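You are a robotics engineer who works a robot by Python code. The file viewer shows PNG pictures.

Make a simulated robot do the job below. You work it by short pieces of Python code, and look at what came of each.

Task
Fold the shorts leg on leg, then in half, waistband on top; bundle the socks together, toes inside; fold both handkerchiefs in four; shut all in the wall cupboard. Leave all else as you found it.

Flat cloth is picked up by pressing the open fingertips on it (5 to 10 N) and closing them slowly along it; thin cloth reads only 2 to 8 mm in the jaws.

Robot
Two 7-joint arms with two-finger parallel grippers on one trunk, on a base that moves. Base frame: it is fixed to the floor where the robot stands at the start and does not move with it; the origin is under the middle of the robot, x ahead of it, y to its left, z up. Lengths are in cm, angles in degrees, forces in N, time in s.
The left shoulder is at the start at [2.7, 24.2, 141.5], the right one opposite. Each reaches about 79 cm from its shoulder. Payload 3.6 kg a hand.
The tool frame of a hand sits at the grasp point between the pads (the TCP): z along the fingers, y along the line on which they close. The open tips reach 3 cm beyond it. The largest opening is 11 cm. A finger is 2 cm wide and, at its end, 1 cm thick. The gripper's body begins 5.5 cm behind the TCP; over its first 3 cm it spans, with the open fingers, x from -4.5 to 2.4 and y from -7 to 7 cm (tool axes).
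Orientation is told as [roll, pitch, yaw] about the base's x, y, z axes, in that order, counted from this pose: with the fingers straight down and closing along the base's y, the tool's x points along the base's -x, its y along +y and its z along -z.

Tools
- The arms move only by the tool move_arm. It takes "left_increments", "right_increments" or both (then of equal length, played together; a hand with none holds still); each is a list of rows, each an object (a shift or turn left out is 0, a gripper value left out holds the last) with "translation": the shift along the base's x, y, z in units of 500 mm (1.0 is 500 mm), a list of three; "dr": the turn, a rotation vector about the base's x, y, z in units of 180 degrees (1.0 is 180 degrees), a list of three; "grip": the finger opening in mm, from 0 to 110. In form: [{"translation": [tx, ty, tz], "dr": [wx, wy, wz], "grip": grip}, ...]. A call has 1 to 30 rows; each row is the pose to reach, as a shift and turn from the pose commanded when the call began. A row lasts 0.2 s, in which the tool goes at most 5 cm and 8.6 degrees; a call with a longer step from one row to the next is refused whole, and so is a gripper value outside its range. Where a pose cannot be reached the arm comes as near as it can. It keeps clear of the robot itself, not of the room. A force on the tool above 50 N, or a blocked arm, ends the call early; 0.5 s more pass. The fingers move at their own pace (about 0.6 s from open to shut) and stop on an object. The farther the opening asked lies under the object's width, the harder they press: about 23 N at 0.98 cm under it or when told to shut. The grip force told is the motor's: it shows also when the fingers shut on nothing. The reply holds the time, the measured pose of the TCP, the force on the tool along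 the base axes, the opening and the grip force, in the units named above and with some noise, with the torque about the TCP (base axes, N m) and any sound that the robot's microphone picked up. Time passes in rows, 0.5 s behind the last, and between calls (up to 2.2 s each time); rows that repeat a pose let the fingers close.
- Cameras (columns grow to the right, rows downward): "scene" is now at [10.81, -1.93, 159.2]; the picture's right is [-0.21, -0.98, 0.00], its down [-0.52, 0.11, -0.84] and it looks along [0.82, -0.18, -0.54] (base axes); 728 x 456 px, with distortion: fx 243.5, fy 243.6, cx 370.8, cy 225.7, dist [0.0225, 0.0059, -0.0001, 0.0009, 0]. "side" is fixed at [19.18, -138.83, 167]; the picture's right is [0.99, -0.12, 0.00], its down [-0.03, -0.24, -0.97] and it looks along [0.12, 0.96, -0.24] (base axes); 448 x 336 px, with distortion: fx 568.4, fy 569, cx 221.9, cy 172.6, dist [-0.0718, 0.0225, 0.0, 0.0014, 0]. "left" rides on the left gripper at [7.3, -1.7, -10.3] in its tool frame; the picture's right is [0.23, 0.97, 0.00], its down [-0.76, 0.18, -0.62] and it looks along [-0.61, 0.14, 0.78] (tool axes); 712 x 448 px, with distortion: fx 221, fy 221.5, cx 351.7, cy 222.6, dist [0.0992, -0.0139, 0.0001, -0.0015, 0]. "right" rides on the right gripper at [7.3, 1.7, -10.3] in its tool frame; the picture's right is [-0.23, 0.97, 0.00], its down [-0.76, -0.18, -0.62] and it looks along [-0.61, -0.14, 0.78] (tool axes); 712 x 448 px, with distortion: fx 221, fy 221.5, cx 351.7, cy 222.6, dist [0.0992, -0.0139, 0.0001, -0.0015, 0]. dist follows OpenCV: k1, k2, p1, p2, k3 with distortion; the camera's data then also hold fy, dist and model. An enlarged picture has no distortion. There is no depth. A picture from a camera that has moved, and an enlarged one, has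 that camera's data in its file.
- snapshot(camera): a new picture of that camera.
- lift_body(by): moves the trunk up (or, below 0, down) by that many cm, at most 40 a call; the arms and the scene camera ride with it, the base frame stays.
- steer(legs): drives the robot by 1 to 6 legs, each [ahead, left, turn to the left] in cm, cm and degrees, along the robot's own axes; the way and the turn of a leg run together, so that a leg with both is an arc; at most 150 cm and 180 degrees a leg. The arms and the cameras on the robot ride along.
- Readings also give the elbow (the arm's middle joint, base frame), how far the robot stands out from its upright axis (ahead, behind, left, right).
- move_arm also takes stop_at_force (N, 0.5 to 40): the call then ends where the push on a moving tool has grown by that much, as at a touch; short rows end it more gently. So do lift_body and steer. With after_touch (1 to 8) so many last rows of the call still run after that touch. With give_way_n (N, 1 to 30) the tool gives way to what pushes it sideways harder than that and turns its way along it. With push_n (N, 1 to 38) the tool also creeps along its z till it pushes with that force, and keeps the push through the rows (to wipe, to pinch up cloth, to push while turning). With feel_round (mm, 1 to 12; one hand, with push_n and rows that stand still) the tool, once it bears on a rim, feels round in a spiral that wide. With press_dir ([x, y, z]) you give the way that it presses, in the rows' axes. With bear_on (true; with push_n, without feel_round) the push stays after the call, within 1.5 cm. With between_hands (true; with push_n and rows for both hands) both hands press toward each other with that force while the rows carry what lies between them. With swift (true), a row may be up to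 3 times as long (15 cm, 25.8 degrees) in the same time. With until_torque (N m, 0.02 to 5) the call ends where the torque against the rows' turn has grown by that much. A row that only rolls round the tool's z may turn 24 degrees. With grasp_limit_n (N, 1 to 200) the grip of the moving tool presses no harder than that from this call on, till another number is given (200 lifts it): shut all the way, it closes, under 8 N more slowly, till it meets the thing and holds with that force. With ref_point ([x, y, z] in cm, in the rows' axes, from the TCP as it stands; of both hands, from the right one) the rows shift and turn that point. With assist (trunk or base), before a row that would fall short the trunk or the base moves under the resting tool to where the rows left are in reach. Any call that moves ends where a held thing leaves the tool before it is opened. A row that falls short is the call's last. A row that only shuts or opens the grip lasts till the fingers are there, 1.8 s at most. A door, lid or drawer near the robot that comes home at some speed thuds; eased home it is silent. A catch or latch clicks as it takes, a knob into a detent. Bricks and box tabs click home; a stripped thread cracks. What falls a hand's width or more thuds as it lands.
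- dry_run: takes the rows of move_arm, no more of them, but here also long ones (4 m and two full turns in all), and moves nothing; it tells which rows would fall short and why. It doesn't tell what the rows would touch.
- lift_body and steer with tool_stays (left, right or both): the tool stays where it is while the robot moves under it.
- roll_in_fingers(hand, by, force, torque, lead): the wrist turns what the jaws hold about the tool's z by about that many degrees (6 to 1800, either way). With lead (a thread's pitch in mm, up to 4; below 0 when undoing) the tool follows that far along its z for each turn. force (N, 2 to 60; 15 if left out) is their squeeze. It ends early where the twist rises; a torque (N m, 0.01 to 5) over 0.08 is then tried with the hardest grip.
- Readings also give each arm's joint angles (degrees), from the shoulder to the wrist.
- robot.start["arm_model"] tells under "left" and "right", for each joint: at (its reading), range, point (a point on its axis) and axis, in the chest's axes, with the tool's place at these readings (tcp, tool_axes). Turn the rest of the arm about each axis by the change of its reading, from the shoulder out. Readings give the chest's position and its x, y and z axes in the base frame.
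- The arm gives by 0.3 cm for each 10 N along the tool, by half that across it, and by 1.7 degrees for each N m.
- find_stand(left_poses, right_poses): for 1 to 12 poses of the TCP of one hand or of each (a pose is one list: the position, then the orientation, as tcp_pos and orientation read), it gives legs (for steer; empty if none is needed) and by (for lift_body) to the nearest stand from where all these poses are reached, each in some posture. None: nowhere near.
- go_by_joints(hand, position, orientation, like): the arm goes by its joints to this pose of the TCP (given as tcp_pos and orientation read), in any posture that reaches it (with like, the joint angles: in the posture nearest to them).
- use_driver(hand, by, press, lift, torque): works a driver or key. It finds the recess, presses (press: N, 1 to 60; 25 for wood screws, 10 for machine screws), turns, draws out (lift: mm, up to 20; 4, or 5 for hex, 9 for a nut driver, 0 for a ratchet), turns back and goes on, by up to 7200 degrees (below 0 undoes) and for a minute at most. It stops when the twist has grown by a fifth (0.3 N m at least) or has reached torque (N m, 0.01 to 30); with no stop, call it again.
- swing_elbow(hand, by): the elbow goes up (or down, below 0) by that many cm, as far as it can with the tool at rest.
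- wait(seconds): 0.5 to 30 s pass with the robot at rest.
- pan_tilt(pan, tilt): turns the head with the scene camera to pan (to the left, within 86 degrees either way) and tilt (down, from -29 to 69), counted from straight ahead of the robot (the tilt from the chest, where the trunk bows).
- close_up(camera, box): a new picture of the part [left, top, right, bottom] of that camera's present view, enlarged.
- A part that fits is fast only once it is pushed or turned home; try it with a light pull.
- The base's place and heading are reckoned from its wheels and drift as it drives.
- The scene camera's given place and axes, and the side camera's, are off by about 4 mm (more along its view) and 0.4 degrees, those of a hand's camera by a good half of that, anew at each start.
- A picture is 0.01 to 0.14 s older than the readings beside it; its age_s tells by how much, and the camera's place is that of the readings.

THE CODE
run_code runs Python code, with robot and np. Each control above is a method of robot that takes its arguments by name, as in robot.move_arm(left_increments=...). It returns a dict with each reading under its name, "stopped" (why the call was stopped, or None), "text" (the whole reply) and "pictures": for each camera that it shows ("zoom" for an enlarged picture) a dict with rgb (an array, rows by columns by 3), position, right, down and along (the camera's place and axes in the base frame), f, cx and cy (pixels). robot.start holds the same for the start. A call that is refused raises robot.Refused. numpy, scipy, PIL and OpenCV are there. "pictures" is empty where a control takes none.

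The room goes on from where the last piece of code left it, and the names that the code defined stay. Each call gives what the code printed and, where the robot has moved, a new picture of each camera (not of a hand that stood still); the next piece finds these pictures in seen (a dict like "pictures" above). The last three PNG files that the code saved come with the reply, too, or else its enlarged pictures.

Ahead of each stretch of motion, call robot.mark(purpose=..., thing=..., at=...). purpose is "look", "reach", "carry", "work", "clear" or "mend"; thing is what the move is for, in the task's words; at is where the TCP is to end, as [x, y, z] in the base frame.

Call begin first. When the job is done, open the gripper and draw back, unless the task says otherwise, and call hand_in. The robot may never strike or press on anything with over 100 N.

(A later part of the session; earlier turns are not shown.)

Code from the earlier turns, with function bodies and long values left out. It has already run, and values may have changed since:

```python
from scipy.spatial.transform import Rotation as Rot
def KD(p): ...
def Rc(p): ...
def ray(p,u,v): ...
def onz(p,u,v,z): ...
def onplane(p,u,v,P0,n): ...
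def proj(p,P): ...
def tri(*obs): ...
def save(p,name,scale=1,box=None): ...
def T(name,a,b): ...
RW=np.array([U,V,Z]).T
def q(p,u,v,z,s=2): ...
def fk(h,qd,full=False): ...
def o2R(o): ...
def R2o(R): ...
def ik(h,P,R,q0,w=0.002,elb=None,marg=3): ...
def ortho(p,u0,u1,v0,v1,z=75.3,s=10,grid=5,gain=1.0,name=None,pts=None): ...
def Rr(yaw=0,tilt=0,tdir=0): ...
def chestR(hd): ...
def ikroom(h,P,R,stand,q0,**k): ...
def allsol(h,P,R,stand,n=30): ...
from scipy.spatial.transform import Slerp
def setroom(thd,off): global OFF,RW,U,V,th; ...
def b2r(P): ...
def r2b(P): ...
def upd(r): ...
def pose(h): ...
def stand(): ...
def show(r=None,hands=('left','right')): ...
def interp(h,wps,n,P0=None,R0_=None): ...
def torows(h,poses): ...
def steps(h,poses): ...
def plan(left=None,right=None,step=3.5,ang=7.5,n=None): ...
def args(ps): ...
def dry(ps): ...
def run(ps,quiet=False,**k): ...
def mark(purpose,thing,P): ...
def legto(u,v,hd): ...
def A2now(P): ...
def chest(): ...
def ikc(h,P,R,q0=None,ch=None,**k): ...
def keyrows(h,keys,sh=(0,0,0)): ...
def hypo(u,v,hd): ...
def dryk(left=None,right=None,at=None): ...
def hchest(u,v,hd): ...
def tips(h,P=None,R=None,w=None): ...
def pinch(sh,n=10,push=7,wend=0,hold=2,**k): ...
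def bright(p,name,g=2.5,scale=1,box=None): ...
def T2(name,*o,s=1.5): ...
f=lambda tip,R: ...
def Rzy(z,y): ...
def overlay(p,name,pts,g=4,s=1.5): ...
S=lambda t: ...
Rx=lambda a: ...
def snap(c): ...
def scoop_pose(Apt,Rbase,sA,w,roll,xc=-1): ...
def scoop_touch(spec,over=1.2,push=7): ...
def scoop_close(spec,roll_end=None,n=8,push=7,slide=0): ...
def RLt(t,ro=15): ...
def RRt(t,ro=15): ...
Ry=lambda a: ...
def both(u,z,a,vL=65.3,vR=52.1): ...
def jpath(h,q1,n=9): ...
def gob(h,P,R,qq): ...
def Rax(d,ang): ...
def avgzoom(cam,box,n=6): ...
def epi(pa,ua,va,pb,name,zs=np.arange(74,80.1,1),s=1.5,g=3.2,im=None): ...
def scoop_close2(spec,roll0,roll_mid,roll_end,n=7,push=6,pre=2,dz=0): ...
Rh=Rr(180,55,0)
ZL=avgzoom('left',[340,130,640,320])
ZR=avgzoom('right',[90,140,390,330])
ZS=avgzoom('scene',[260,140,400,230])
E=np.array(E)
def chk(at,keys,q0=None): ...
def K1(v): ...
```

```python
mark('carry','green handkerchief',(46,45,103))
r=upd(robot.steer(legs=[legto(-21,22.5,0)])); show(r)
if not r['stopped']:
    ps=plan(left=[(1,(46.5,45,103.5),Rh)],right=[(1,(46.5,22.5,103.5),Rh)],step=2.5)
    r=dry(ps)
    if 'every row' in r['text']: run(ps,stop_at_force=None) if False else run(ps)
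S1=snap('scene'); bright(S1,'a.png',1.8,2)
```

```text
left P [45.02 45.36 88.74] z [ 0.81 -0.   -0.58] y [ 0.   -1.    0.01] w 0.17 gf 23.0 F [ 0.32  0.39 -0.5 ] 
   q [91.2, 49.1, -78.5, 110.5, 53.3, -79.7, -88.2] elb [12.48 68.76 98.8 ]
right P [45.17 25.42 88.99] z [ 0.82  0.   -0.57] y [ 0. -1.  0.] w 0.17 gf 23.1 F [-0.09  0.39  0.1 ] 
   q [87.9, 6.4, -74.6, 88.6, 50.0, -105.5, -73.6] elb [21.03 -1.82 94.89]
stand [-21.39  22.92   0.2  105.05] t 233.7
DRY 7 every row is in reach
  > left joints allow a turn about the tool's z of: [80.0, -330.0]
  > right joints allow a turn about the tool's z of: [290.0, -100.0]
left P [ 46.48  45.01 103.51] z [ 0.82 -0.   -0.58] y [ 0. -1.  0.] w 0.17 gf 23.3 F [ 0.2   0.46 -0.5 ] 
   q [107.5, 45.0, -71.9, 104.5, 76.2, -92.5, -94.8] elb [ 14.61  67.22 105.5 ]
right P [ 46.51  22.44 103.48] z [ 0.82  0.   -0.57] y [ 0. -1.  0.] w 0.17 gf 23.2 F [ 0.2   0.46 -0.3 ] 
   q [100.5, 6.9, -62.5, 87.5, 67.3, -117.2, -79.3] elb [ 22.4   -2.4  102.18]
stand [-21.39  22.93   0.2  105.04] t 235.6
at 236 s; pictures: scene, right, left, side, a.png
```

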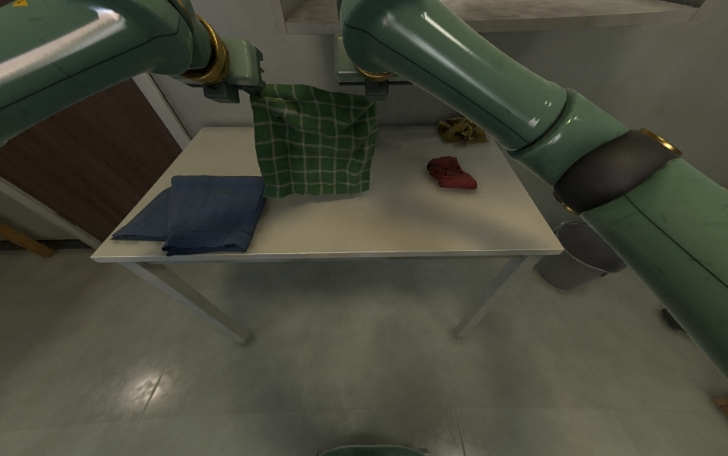

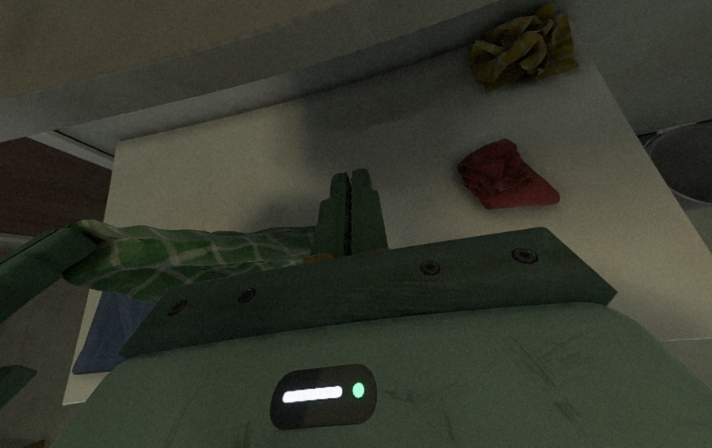

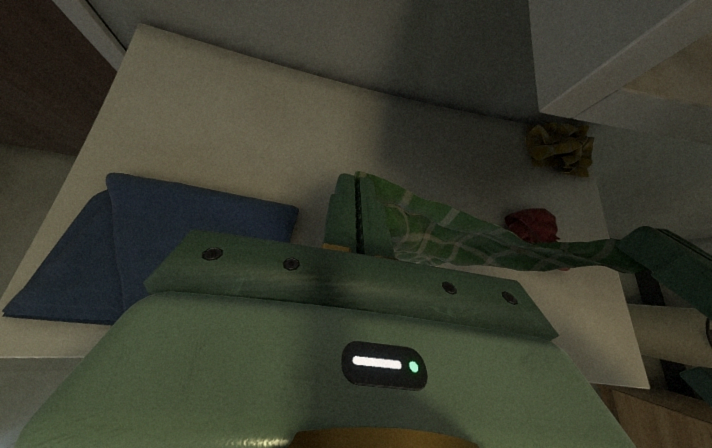

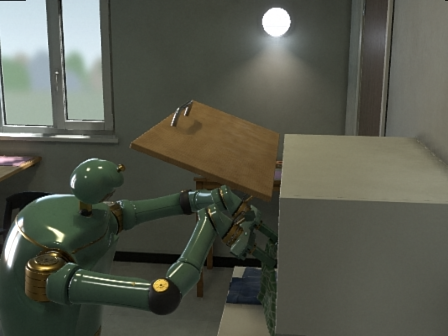

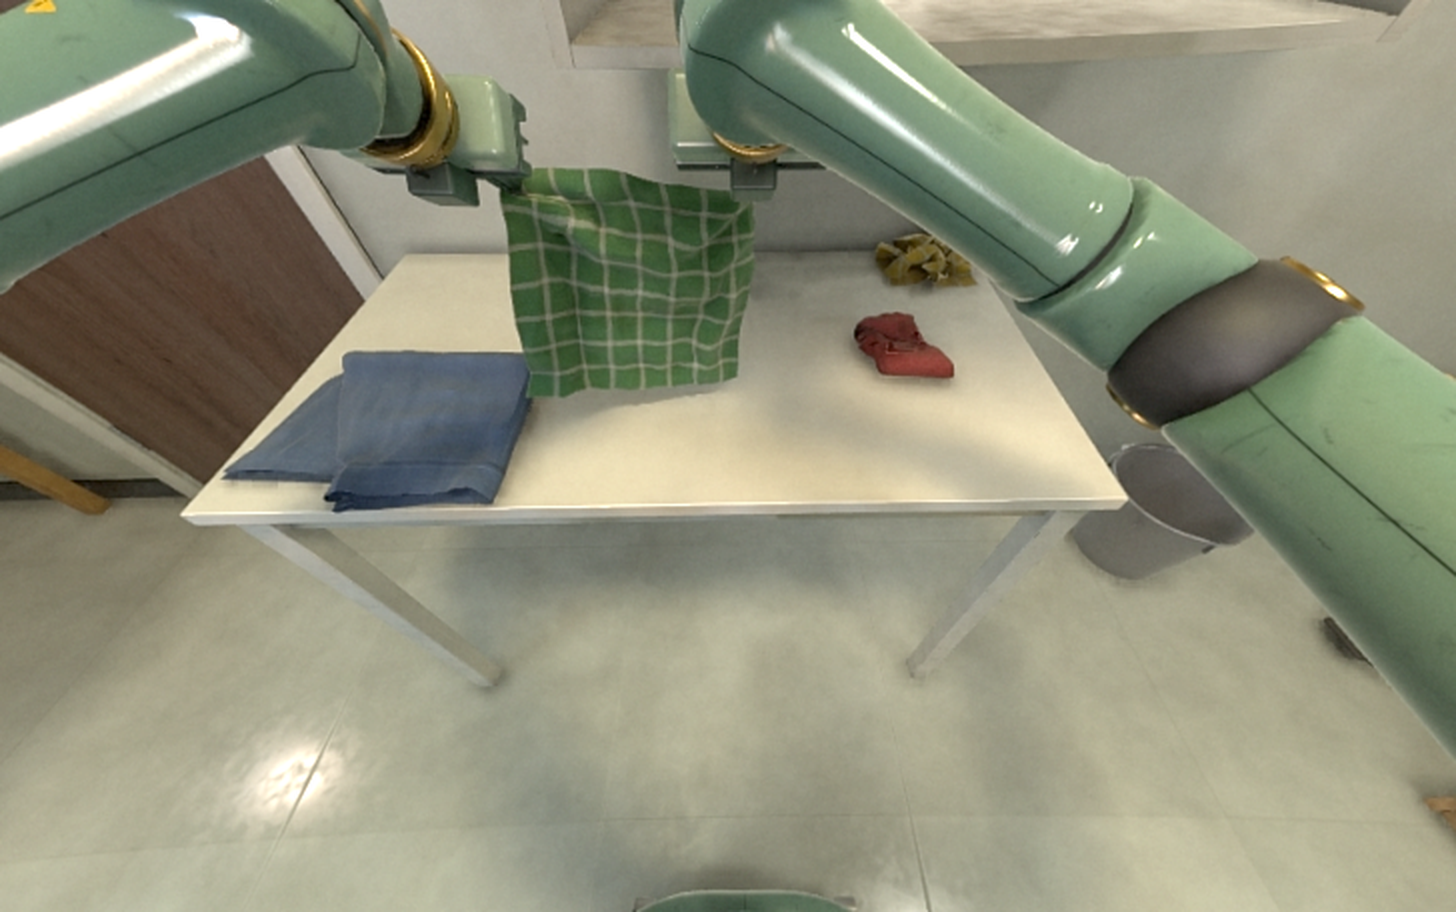

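```python
ZS=avgzoom('scene',[215,70,425,210],3); bright(ZS,'a.png',2,2)
ZD=avgzoom('side',[200,180,320,336],3); bright(ZD,'b.png',2.5,2)
def onu(p,u,v,U,s=2):
    o,r_=ray(p,(u+.5)/s-.5,(v+.5)/s-.5); o=b2r(o); r_=r_@RW; return o+r_*(U-o[0])/r_[0]
def onv(p,u,v,V,s=2):
    o,r_=ray(p,(u+.5)/s-.5,(v+.5)/s-.5); o=b2r(o); r_=r_@RW; return o+r_*(V-o[1])/r_[1]
for U in (47,48.5,50): print(U,onu(S1,528,396,U),onu(S1,738,378,U),onu(S1,625,388,U))
print('table edge',q(S1,183,514,74),q(S1,1126,499,74),q(S1,650,503,74))
print('shorts',q(S1,530,355,75),q(S1,490,503,74.5))
```

```text
47 [47.   50.93 75.44] [47.   23.69 78.75] [47.   38.1  76.96]
48.5 [48.5  51.85 74.01] [48.5  23.72 77.43] [48.5  38.6  75.58]
50 [50.   52.76 72.57] [50.   23.74 76.1 ] [50.  39.1 74.2]
table edge [29.89 82.59 74.  ] [ 32.52 -19.4   74.  ] [31.46 33.34 74.  ]
shorts [55.82 53.33 75.  ] [31.02 50.77 74.5 ]
at 238 s; pictures: a.png, b.png
```

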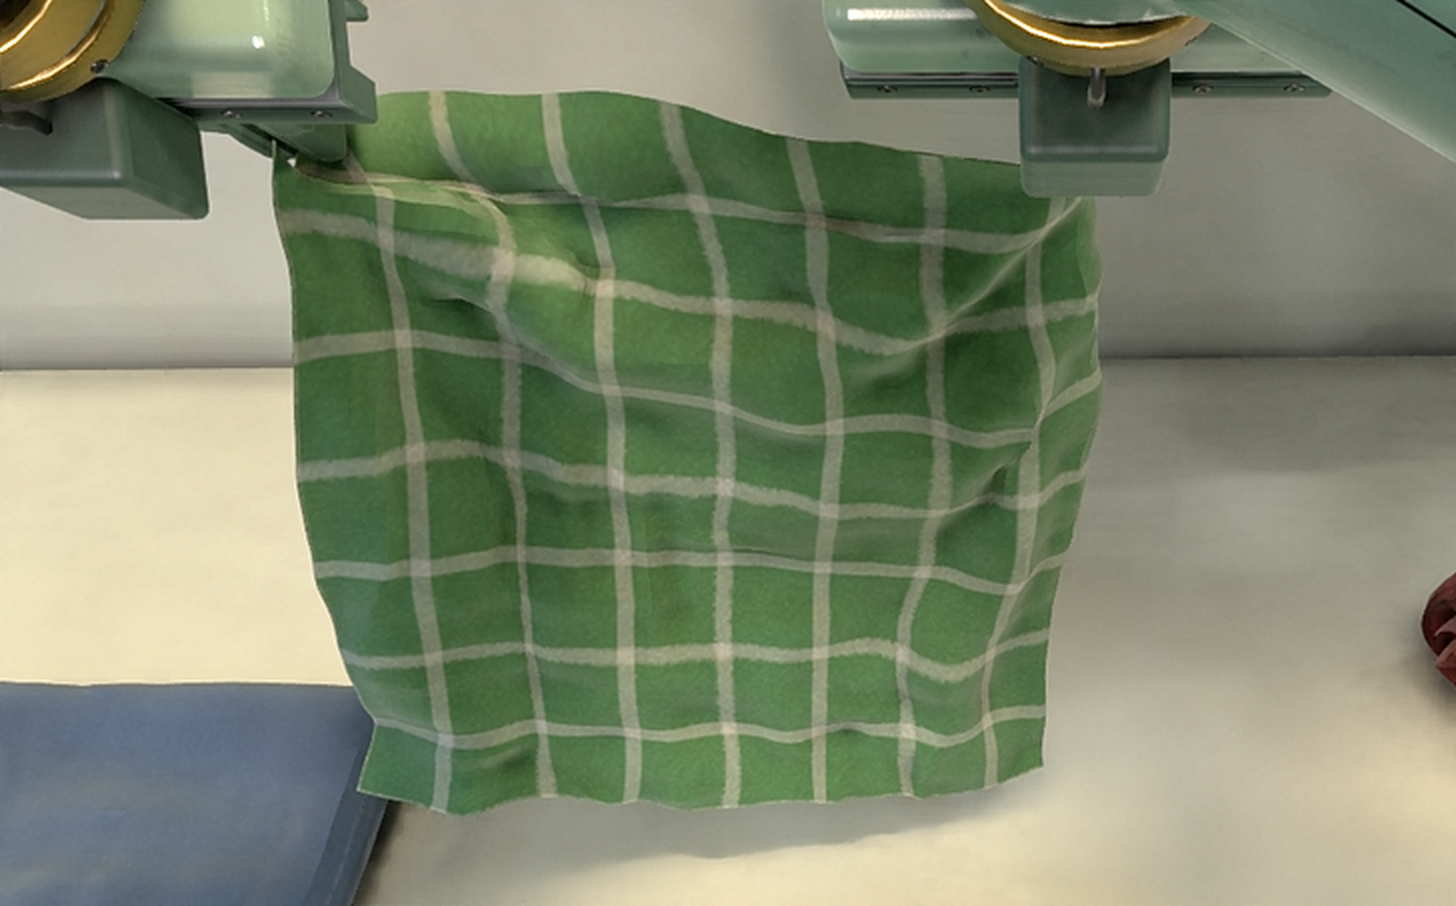

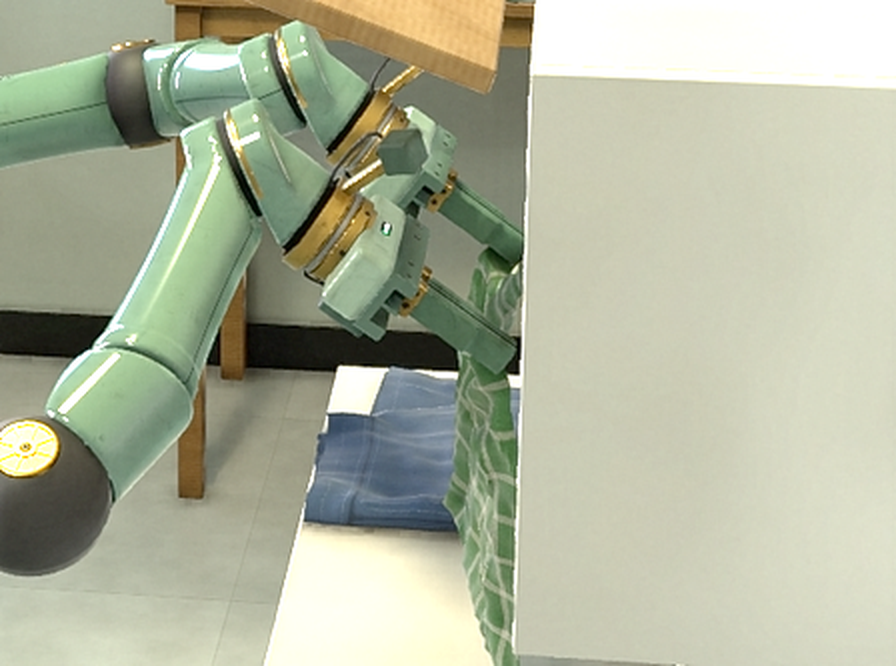

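```python
mark('work','green handkerchief',(34,41.8,89))
def KK(v): return [(.2,(49.3,v,102.2),Rr(180,55,0)),(.6,)+f((43.5,v,93.5),Rr(180,52,0)),(1,)+f((35.8,v,86.8),Rr(180,50,0))]
ps=plan(left=KK(41.8),right=KK(18.9),step=1.9)
r=dry(ps)
if 'every row' in r['text']: run(ps)
S1=snap('scene'); ZS=avgzoom('scene',[230,120,440,260],3); bright(ZS,'a.png',2,2)
L1=snap('left'); R1=snap('right'); bright(L1,'b.png',2.2,1.5); bright(R1,'c.png',2.2,1.5)
```

```text
DRY 21 every row is in reach
  > left joints allow a turn about the tool's z of: [110.0, -310.0]
  > right joints allow a turn about the tool's z of: [210.0, -130.0]
left P [33.5  41.76 88.75] z [ 0.77  0.   -0.64] y [ 0. -1.  0.] w 0.17 gf 23.1 F [ 0.12  0.34 -0.5 ] 
   q [93.1, 51.6, -82.5, 134.2, 64.1, -103.6, -65.7] elb [11.65 69.69 99.59]
right P [33.48 18.96 88.72] z [ 0.77 -0.   -0.64] y [-0.01 -1.   -0.  ] w 0.17 gf 23.0 F [0.49 0.94 0.1 ] 
   q [81.5, 18.7, -72.5, 121.3, 71.0, -136.3, -49.7] elb [19.04 -8.57 92.19]
stand [-21.39  22.93   0.2  105.09] t 242.4
at 243 s; pictures: scene, right, left, side, a.png, b.png, c.png
```

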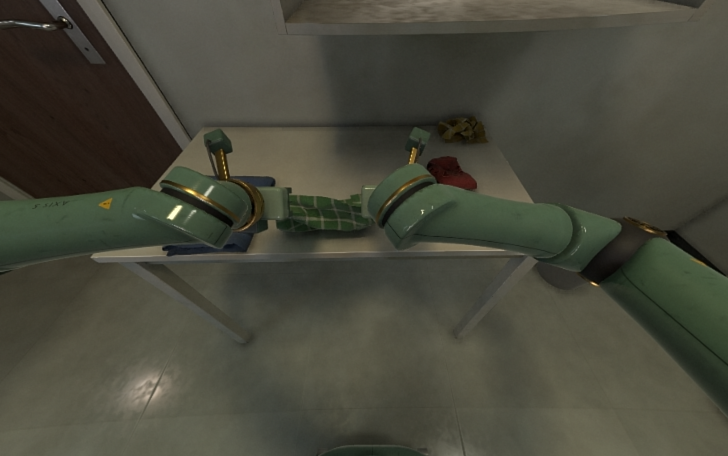

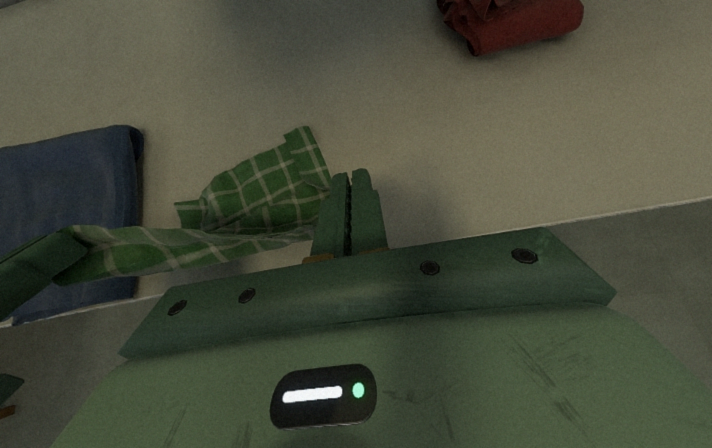

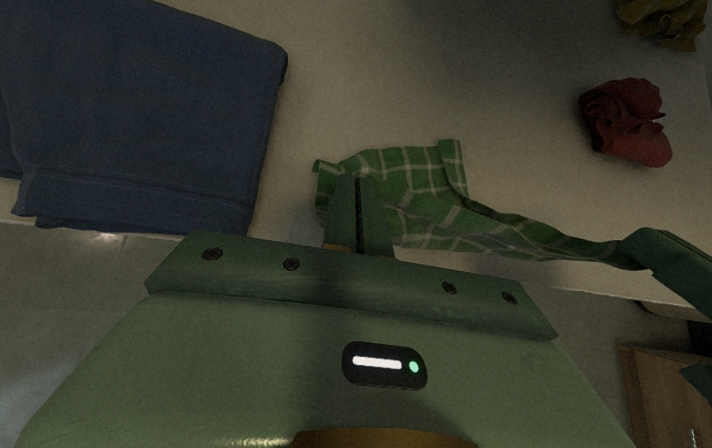

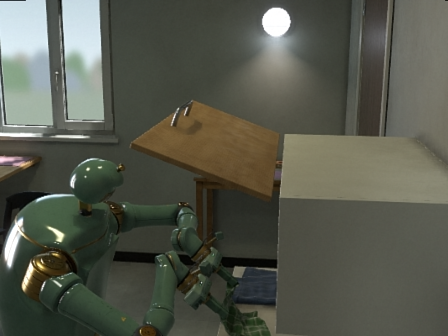

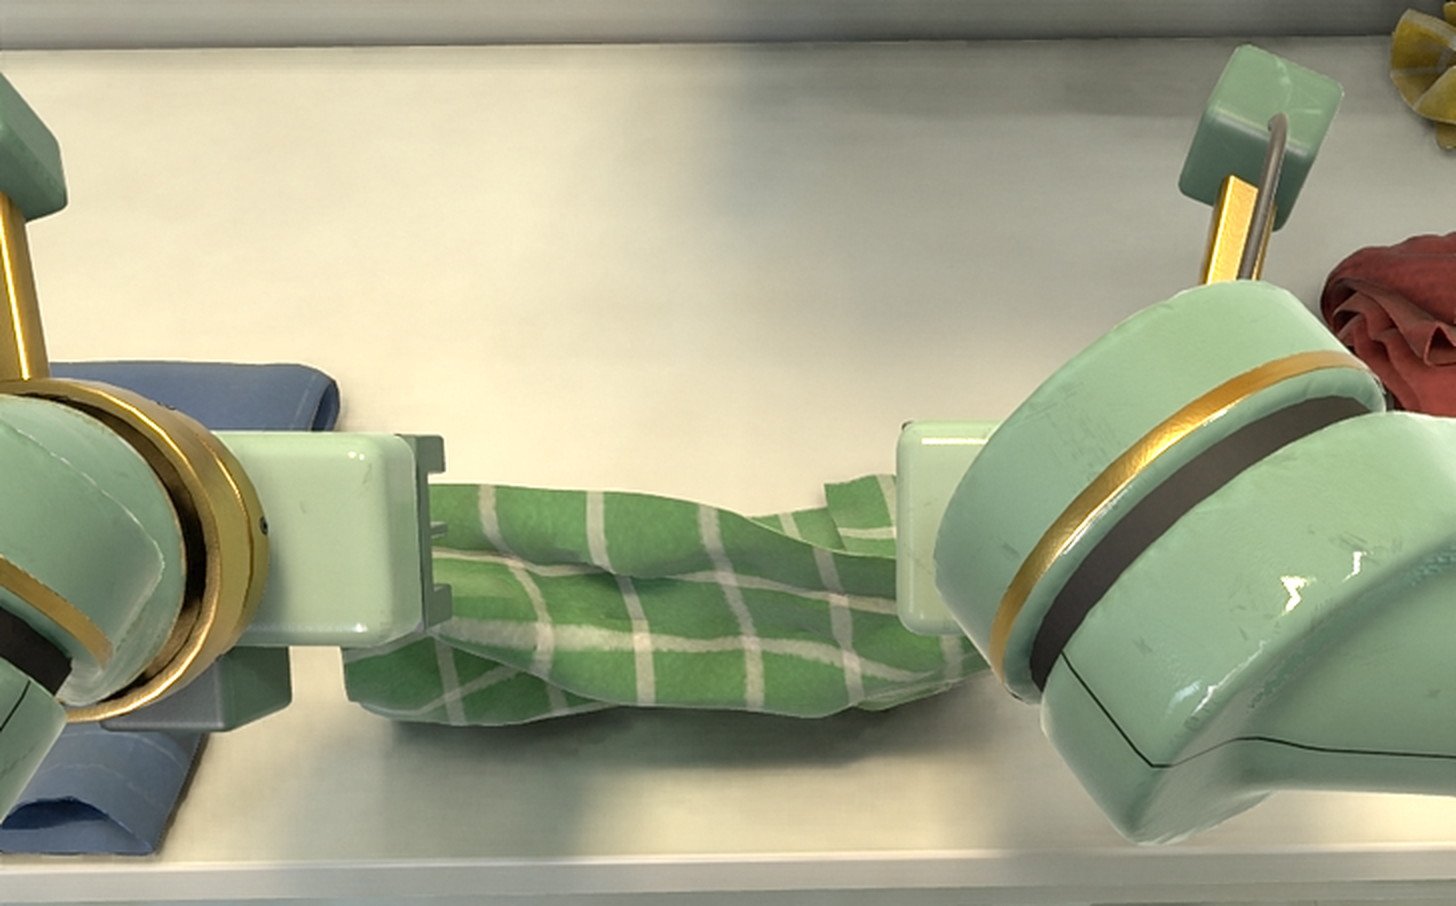

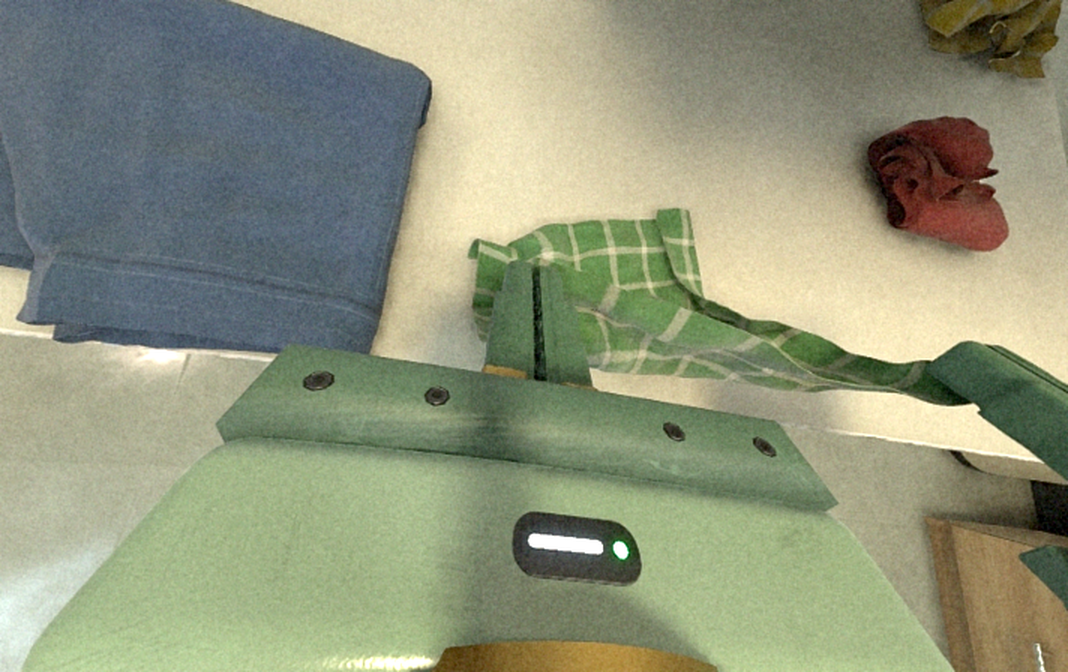

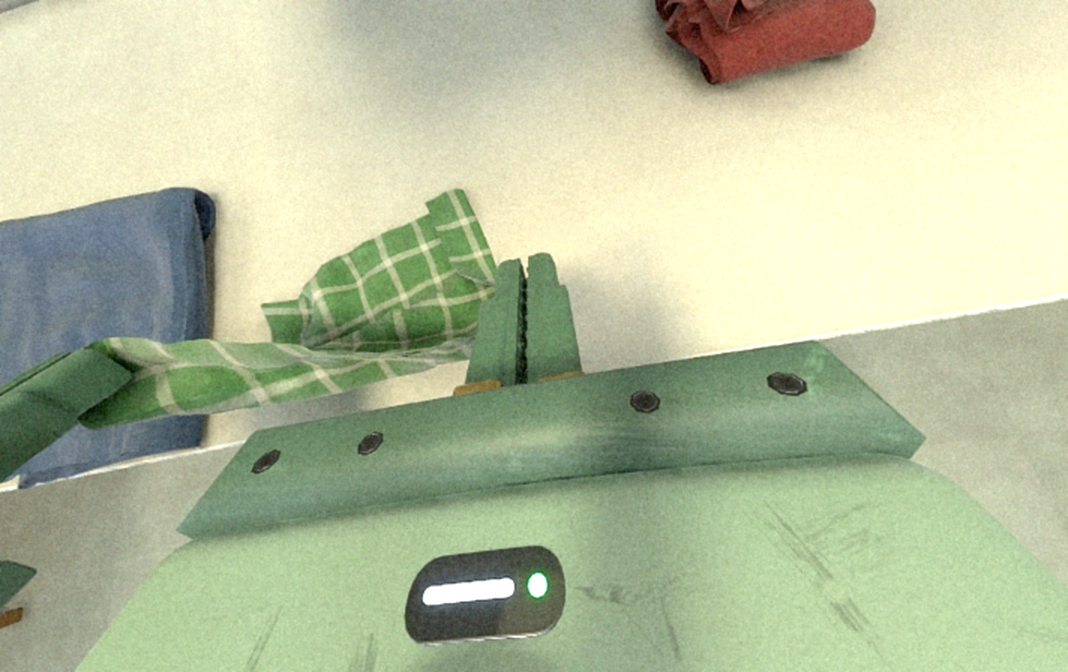

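```python
ZL=avgzoom('left',[300,125,490,265],3); ZR=avgzoom('right',[160,110,350,250],3)
bright(ZL,'a.png',2.4,2); bright(ZR,'b.png',2.4,2)
ortho(L1,28,58,12,54,74.3,20,5,2.2,'c.png')
```

```text
at 243 s; pictures: a.png, b.png, c.png
```

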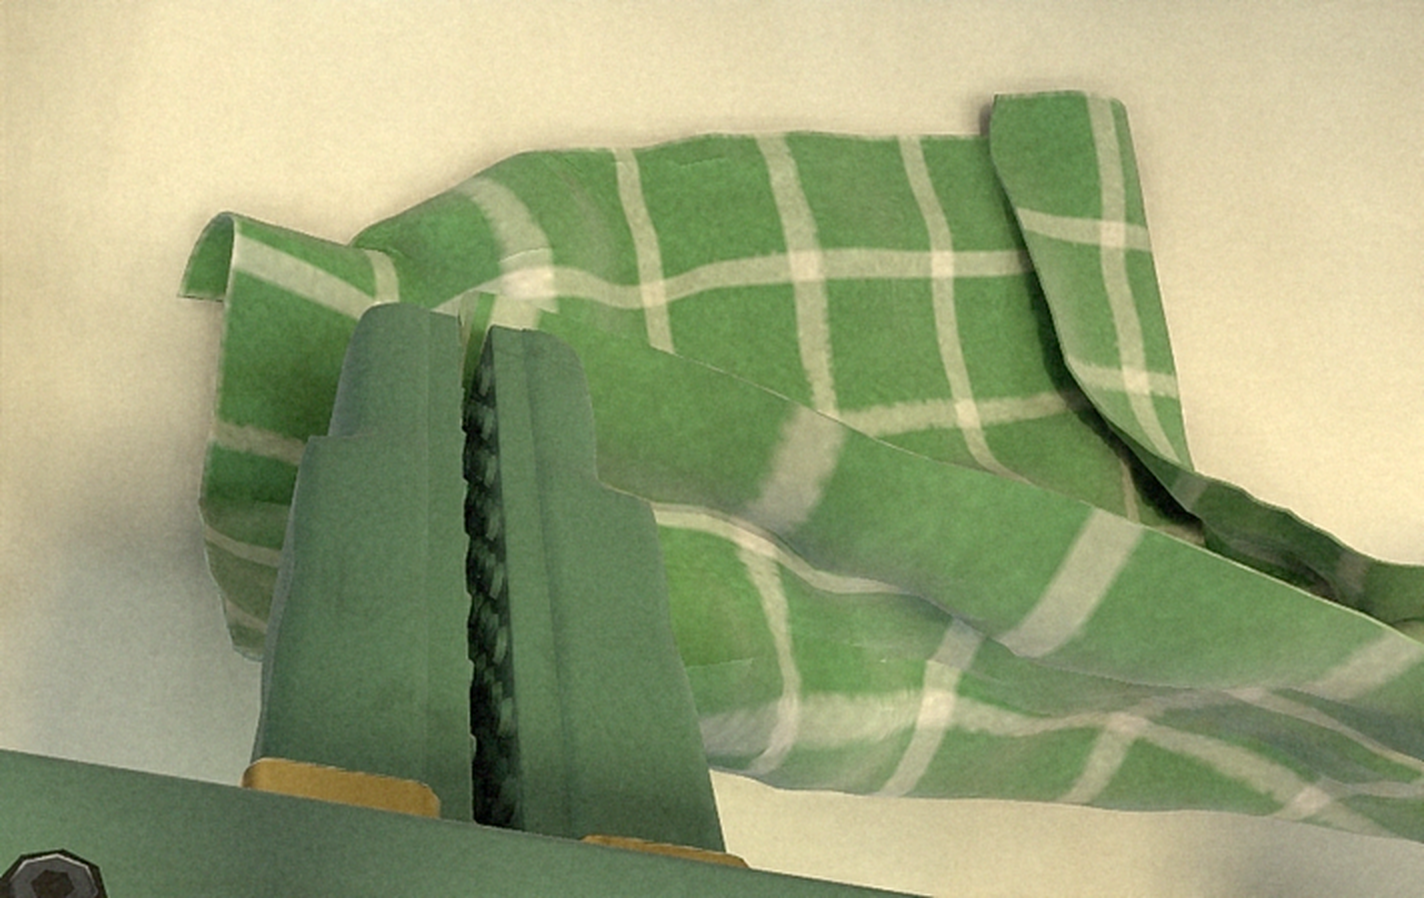

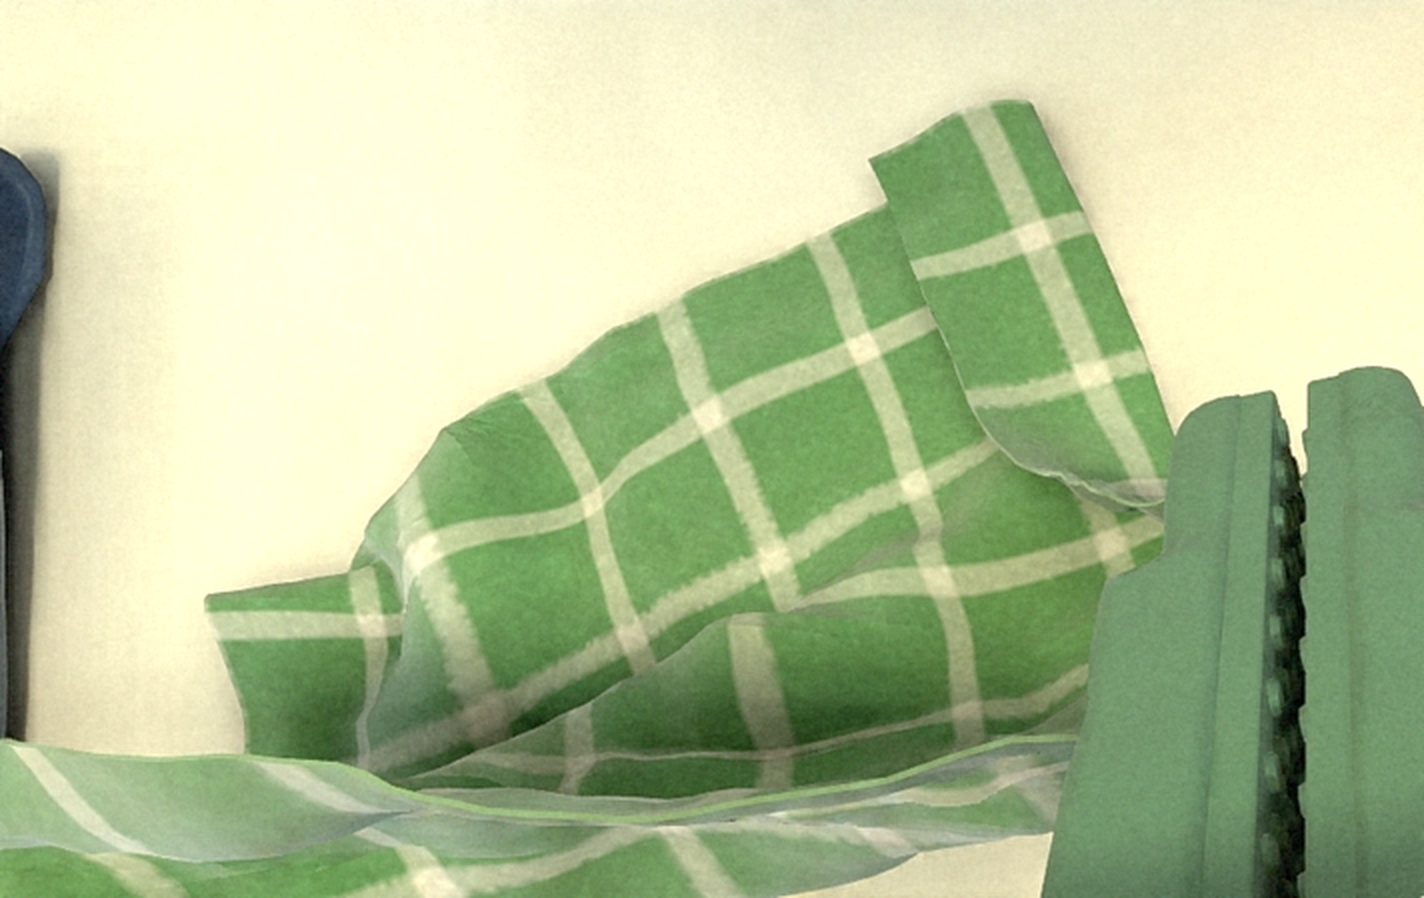

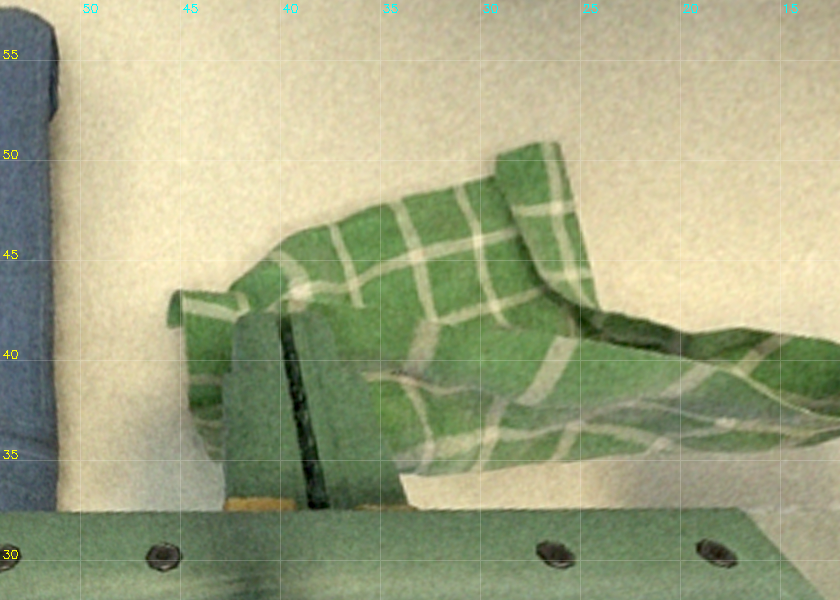

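```python
def ft(tip,R): return f(tip,R)
vl,vr=41.8,18.6
HL=[ft((50.5,vl,102),Rr(180,75,0)),ft((44,vl,98.6),Rr(180,65,0)),ft((38,vl,95.5),Rr(180,52,0)),ft((33.5,vl,92),Rr(180,42,0)),ft((30.5,vl,88),Rr(180,35,0)),ft((40,vl,85),Rr(180,35,0)),ft((47,vl,75.5),Rr(180,35,0))]
HR=[ft((49.5,vr,102),Rr(105,42,0)),ft((44,vr,98.6),Rr(105,40,0)),ft((38,vr,95.5),Rr(105,35,0)),ft((33.5,vr,92),Rr(105,30,0)),ft((30.5,vr,88),Rr(105,25,10)),ft((40,vr,85),Rr(105,20,20)),ft((47,vr,75.5),Rr(105,15,40))]
su,sv,sh,_=stand()
chk((su,sv,sh),{'left':HL,'right':HR}); dryk(HL,HR)
```

```text
left [ 48.  42. 103.] [103.  44. -79. 111.  43. -82. -82.] 0.0 elb [ 15.  67. 103.] wr [ 29.  42. 108.] d 39
left [ 41.  42. 100.] [104.  48. -80. 123.  59. -95. -76.] 0.0 elb [ 13.  68. 104.] wr [ 24.  42. 108.] d 34
left [36. 42. 97.] [ 107.   51.  -81.  130.   78. -104.  -69.] 0.0 elb [ 13.  69. 105.] wr [ 21.  42. 109.] d 31
left [31. 42. 94.] [ 108.   52.  -83.  134.   89. -108.  -65.] 0.0 elb [ 12.  70. 105.] wr [ 19.  42. 108.] d 29
left [29. 42. 90.] [ 106.   53.  -85.  137.   92. -108.  -62.] 0.0 elb [ 12.  70. 104.] wr [ 18.  42. 106.] d 28
left [38. 42. 87.] [100.  46. -84. 115.  82. -96. -80.] 0.0 elb [ 14.  68. 102.] wr [ 27.  42. 103.] d 37
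left [45. 42. 78.] [ 90.  38. -86.  94.  67. -79. -94.] 0.0 elb [16. 64. 97.] wr [34. 42. 94.] d 45
right [ 47.  19. 104.] [  99.    5.  -50.   79.   79. -128.  -10.] 0.0 elb [ 22.  -2. 102.] wr [ 35.  19. 118.] d 50
right [ 42.  19. 101.] [  95.   10.  -54.   95.   91. -139.    7.] 0.0 elb [ 22.  -4. 100.] wr [ 30.  19. 115.] d 45
right [36. 19. 98.] [  98.   16.  -62.  106.  106. -143.   24.] 0.0 elb [ 22.  -7. 101.] wr [ 25.  19. 114.] d 41
right [32. 19. 95.] [  98.   18.  -68.  114.  113. -142.   33.] 0.0 elb [ 21.  -8. 101.] wr [ 23.  19. 111.] d 38
right [29. 18. 91.] [  91.   21.  -66.  119.  111. -138.   33.] 0.0 elb [ 20. -10.  97.] wr [ 21.  17. 108.] d 36
right [39. 18. 88.] [  82.   14.  -54.   94.   97. -130.    3.] 0.0 elb [20. -7. 93.] wr [ 33.  16. 106.] d 45
right [46. 18. 78.] [  80.    6.  -51.   61.   82. -108.  -30.] 0.0 elb [20. -2. 92.] wr [43. 15. 97.] d 55
None every row is in reach
at 243 s; pictures: scene, side
```

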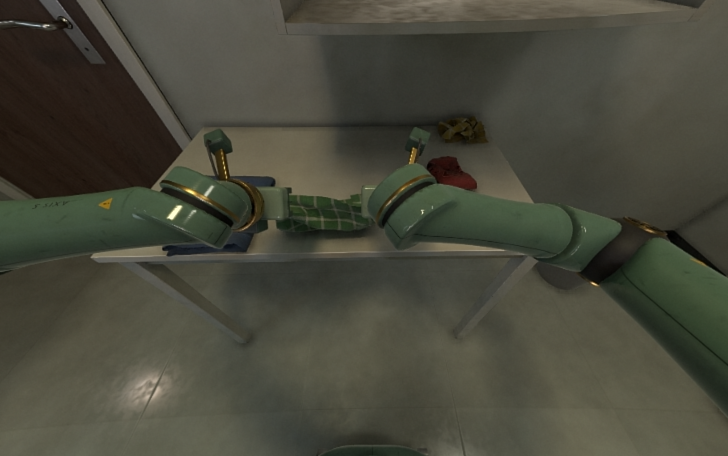

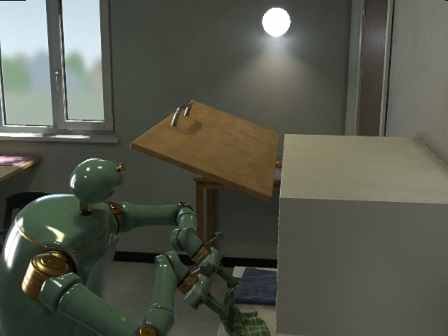

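```python
mark('mend','green handkerchief',(46.5,vl,102.5))
ps=plan(left=[(1,)+ft((49.5,vl,101.6),Rr(180,75,0))],right=[(.6,)+ft((42,vr+.1,96.5),Rr(135,45,0)),(1,)+ft((48,vr,101.6),Rr(105,42,0))],step=2.2)
r=dry(ps)
if 'every row' in r['text']: run(ps)
S1=snap('scene'); ZS=avgzoom('scene',[215,70,425,210],3); bright(ZS,'a.png',2,2)
ZD=avgzoom('side',[200,180,320,336],3); bright(ZD,'b.png',2.5,2); bright(snap('left'),'c.png',2.2,1.5)
```

```text
DRY 12 every row is in reach
  > left joints allow a turn about the tool's z of: [130.0, -340.0]
  > right joints allow a turn about the tool's z of: [210.0, -160.0]
left P [ 46.68  41.82 102.32] z [ 0.97  0.   -0.26] y [-0. -1. -0.] w 0.17 gf 23.6 F [ 0.53 -0.08 -0.8 ] 
   q [100.1, 44.4, -76.2, 113.2, 42.9, -84.9, -81.9] elb [ 14.77  66.94 102.3 ]
right P [ 46.08  18.54 103.8 ] z [ 0.67  0.   -0.74] y [-0.72 -0.26 -0.65] w 0.17 gf 22.7 F [0.07 0.12 0.1 ] 
   q [96.4, 5.3, -47.5, 84.0, 80.6, -134.0, -6.6] elb [ 22.28  -1.91 100.61]
stand [-21.39  22.93   0.2  105.09] t 245.6
at 247 s; pictures: scene, right, left, side, a.png, b.png, c.png
```

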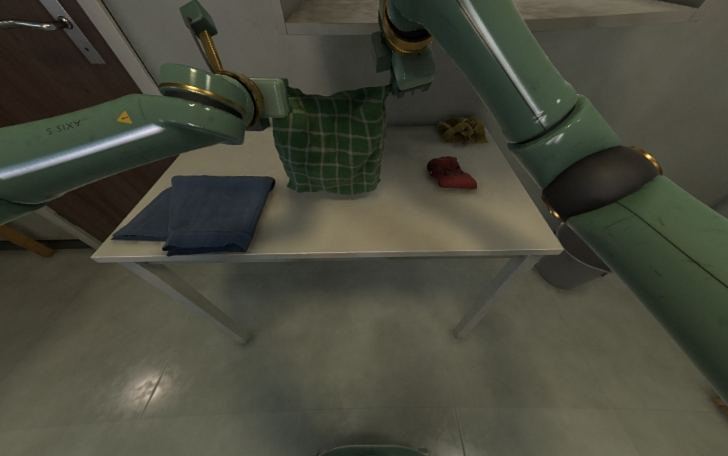

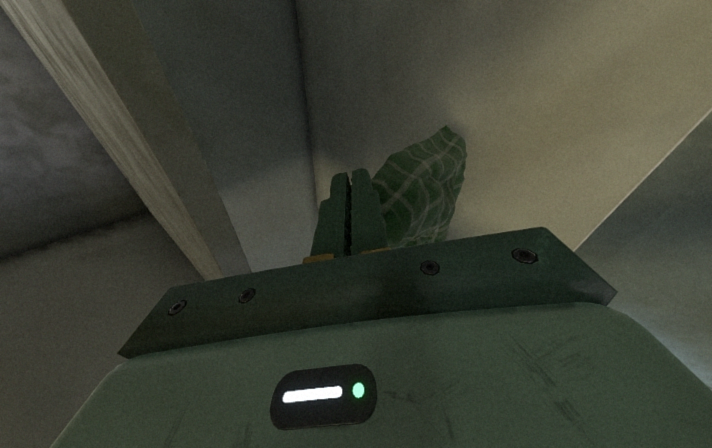

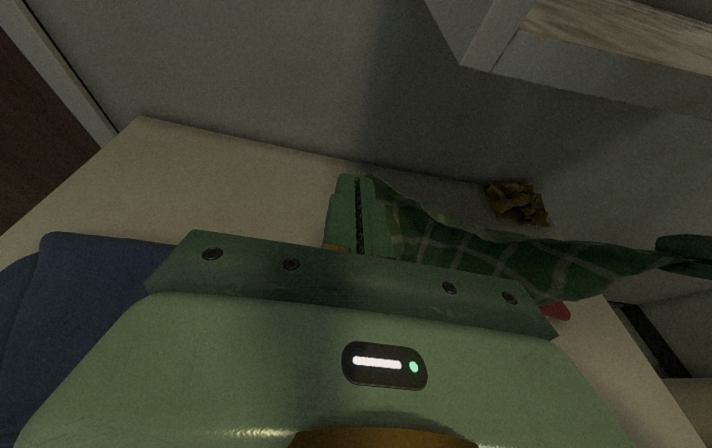

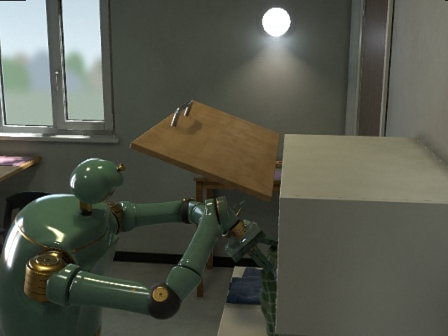

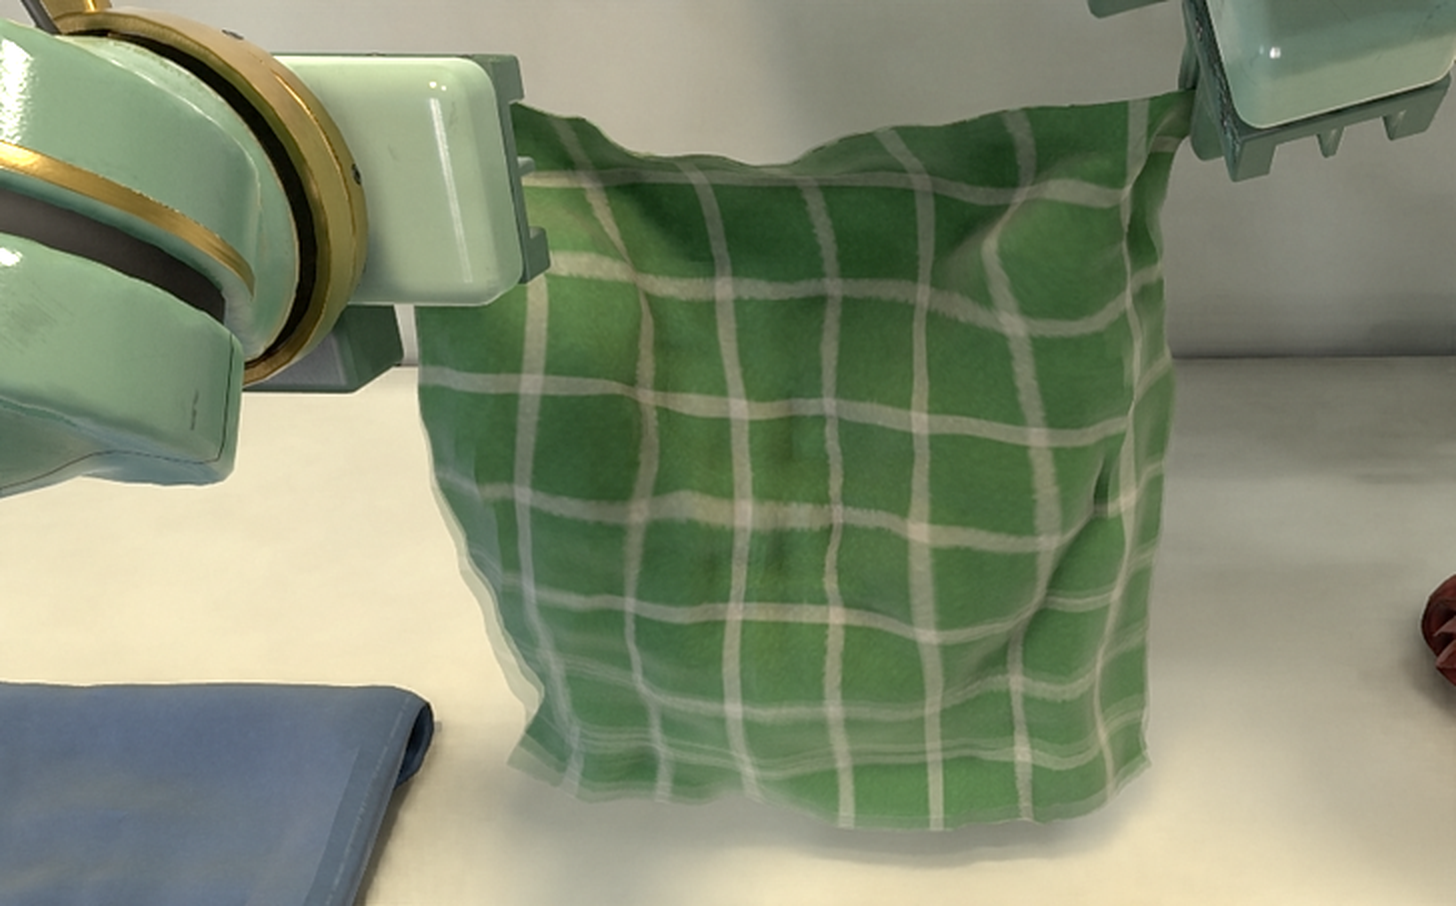

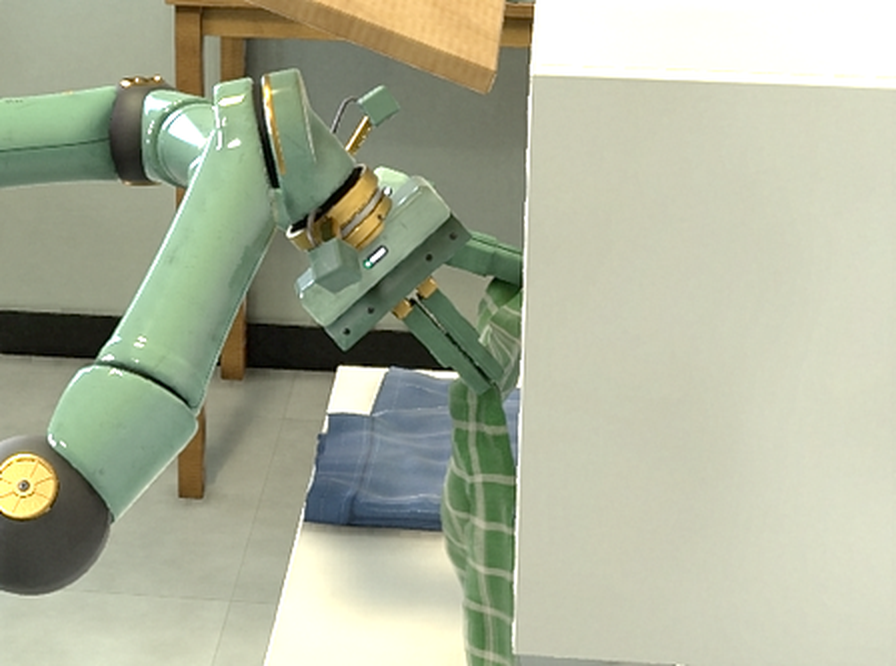

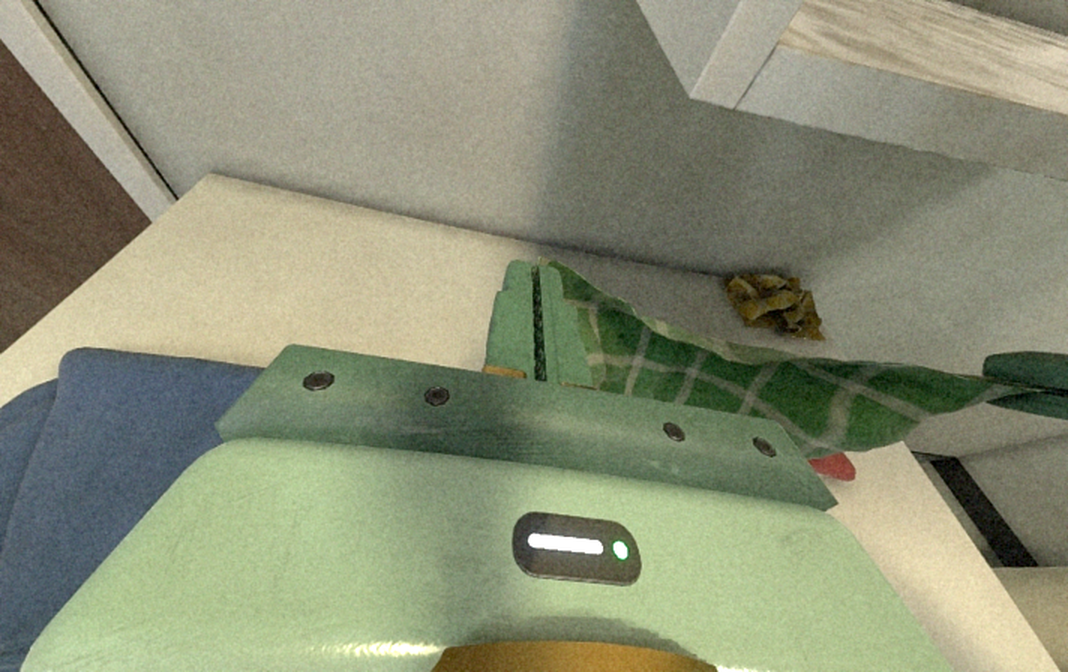

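```python
ZS=avgzoom('scene',[260,130,410,210],2); bright(ZS,'a.png',2,2)
ZR=avgzoom('right',[340,110,500,250],2); bright(ZR,'b.png',3,2)
```

```text
at 249 s; pictures: a.png, b.png
```

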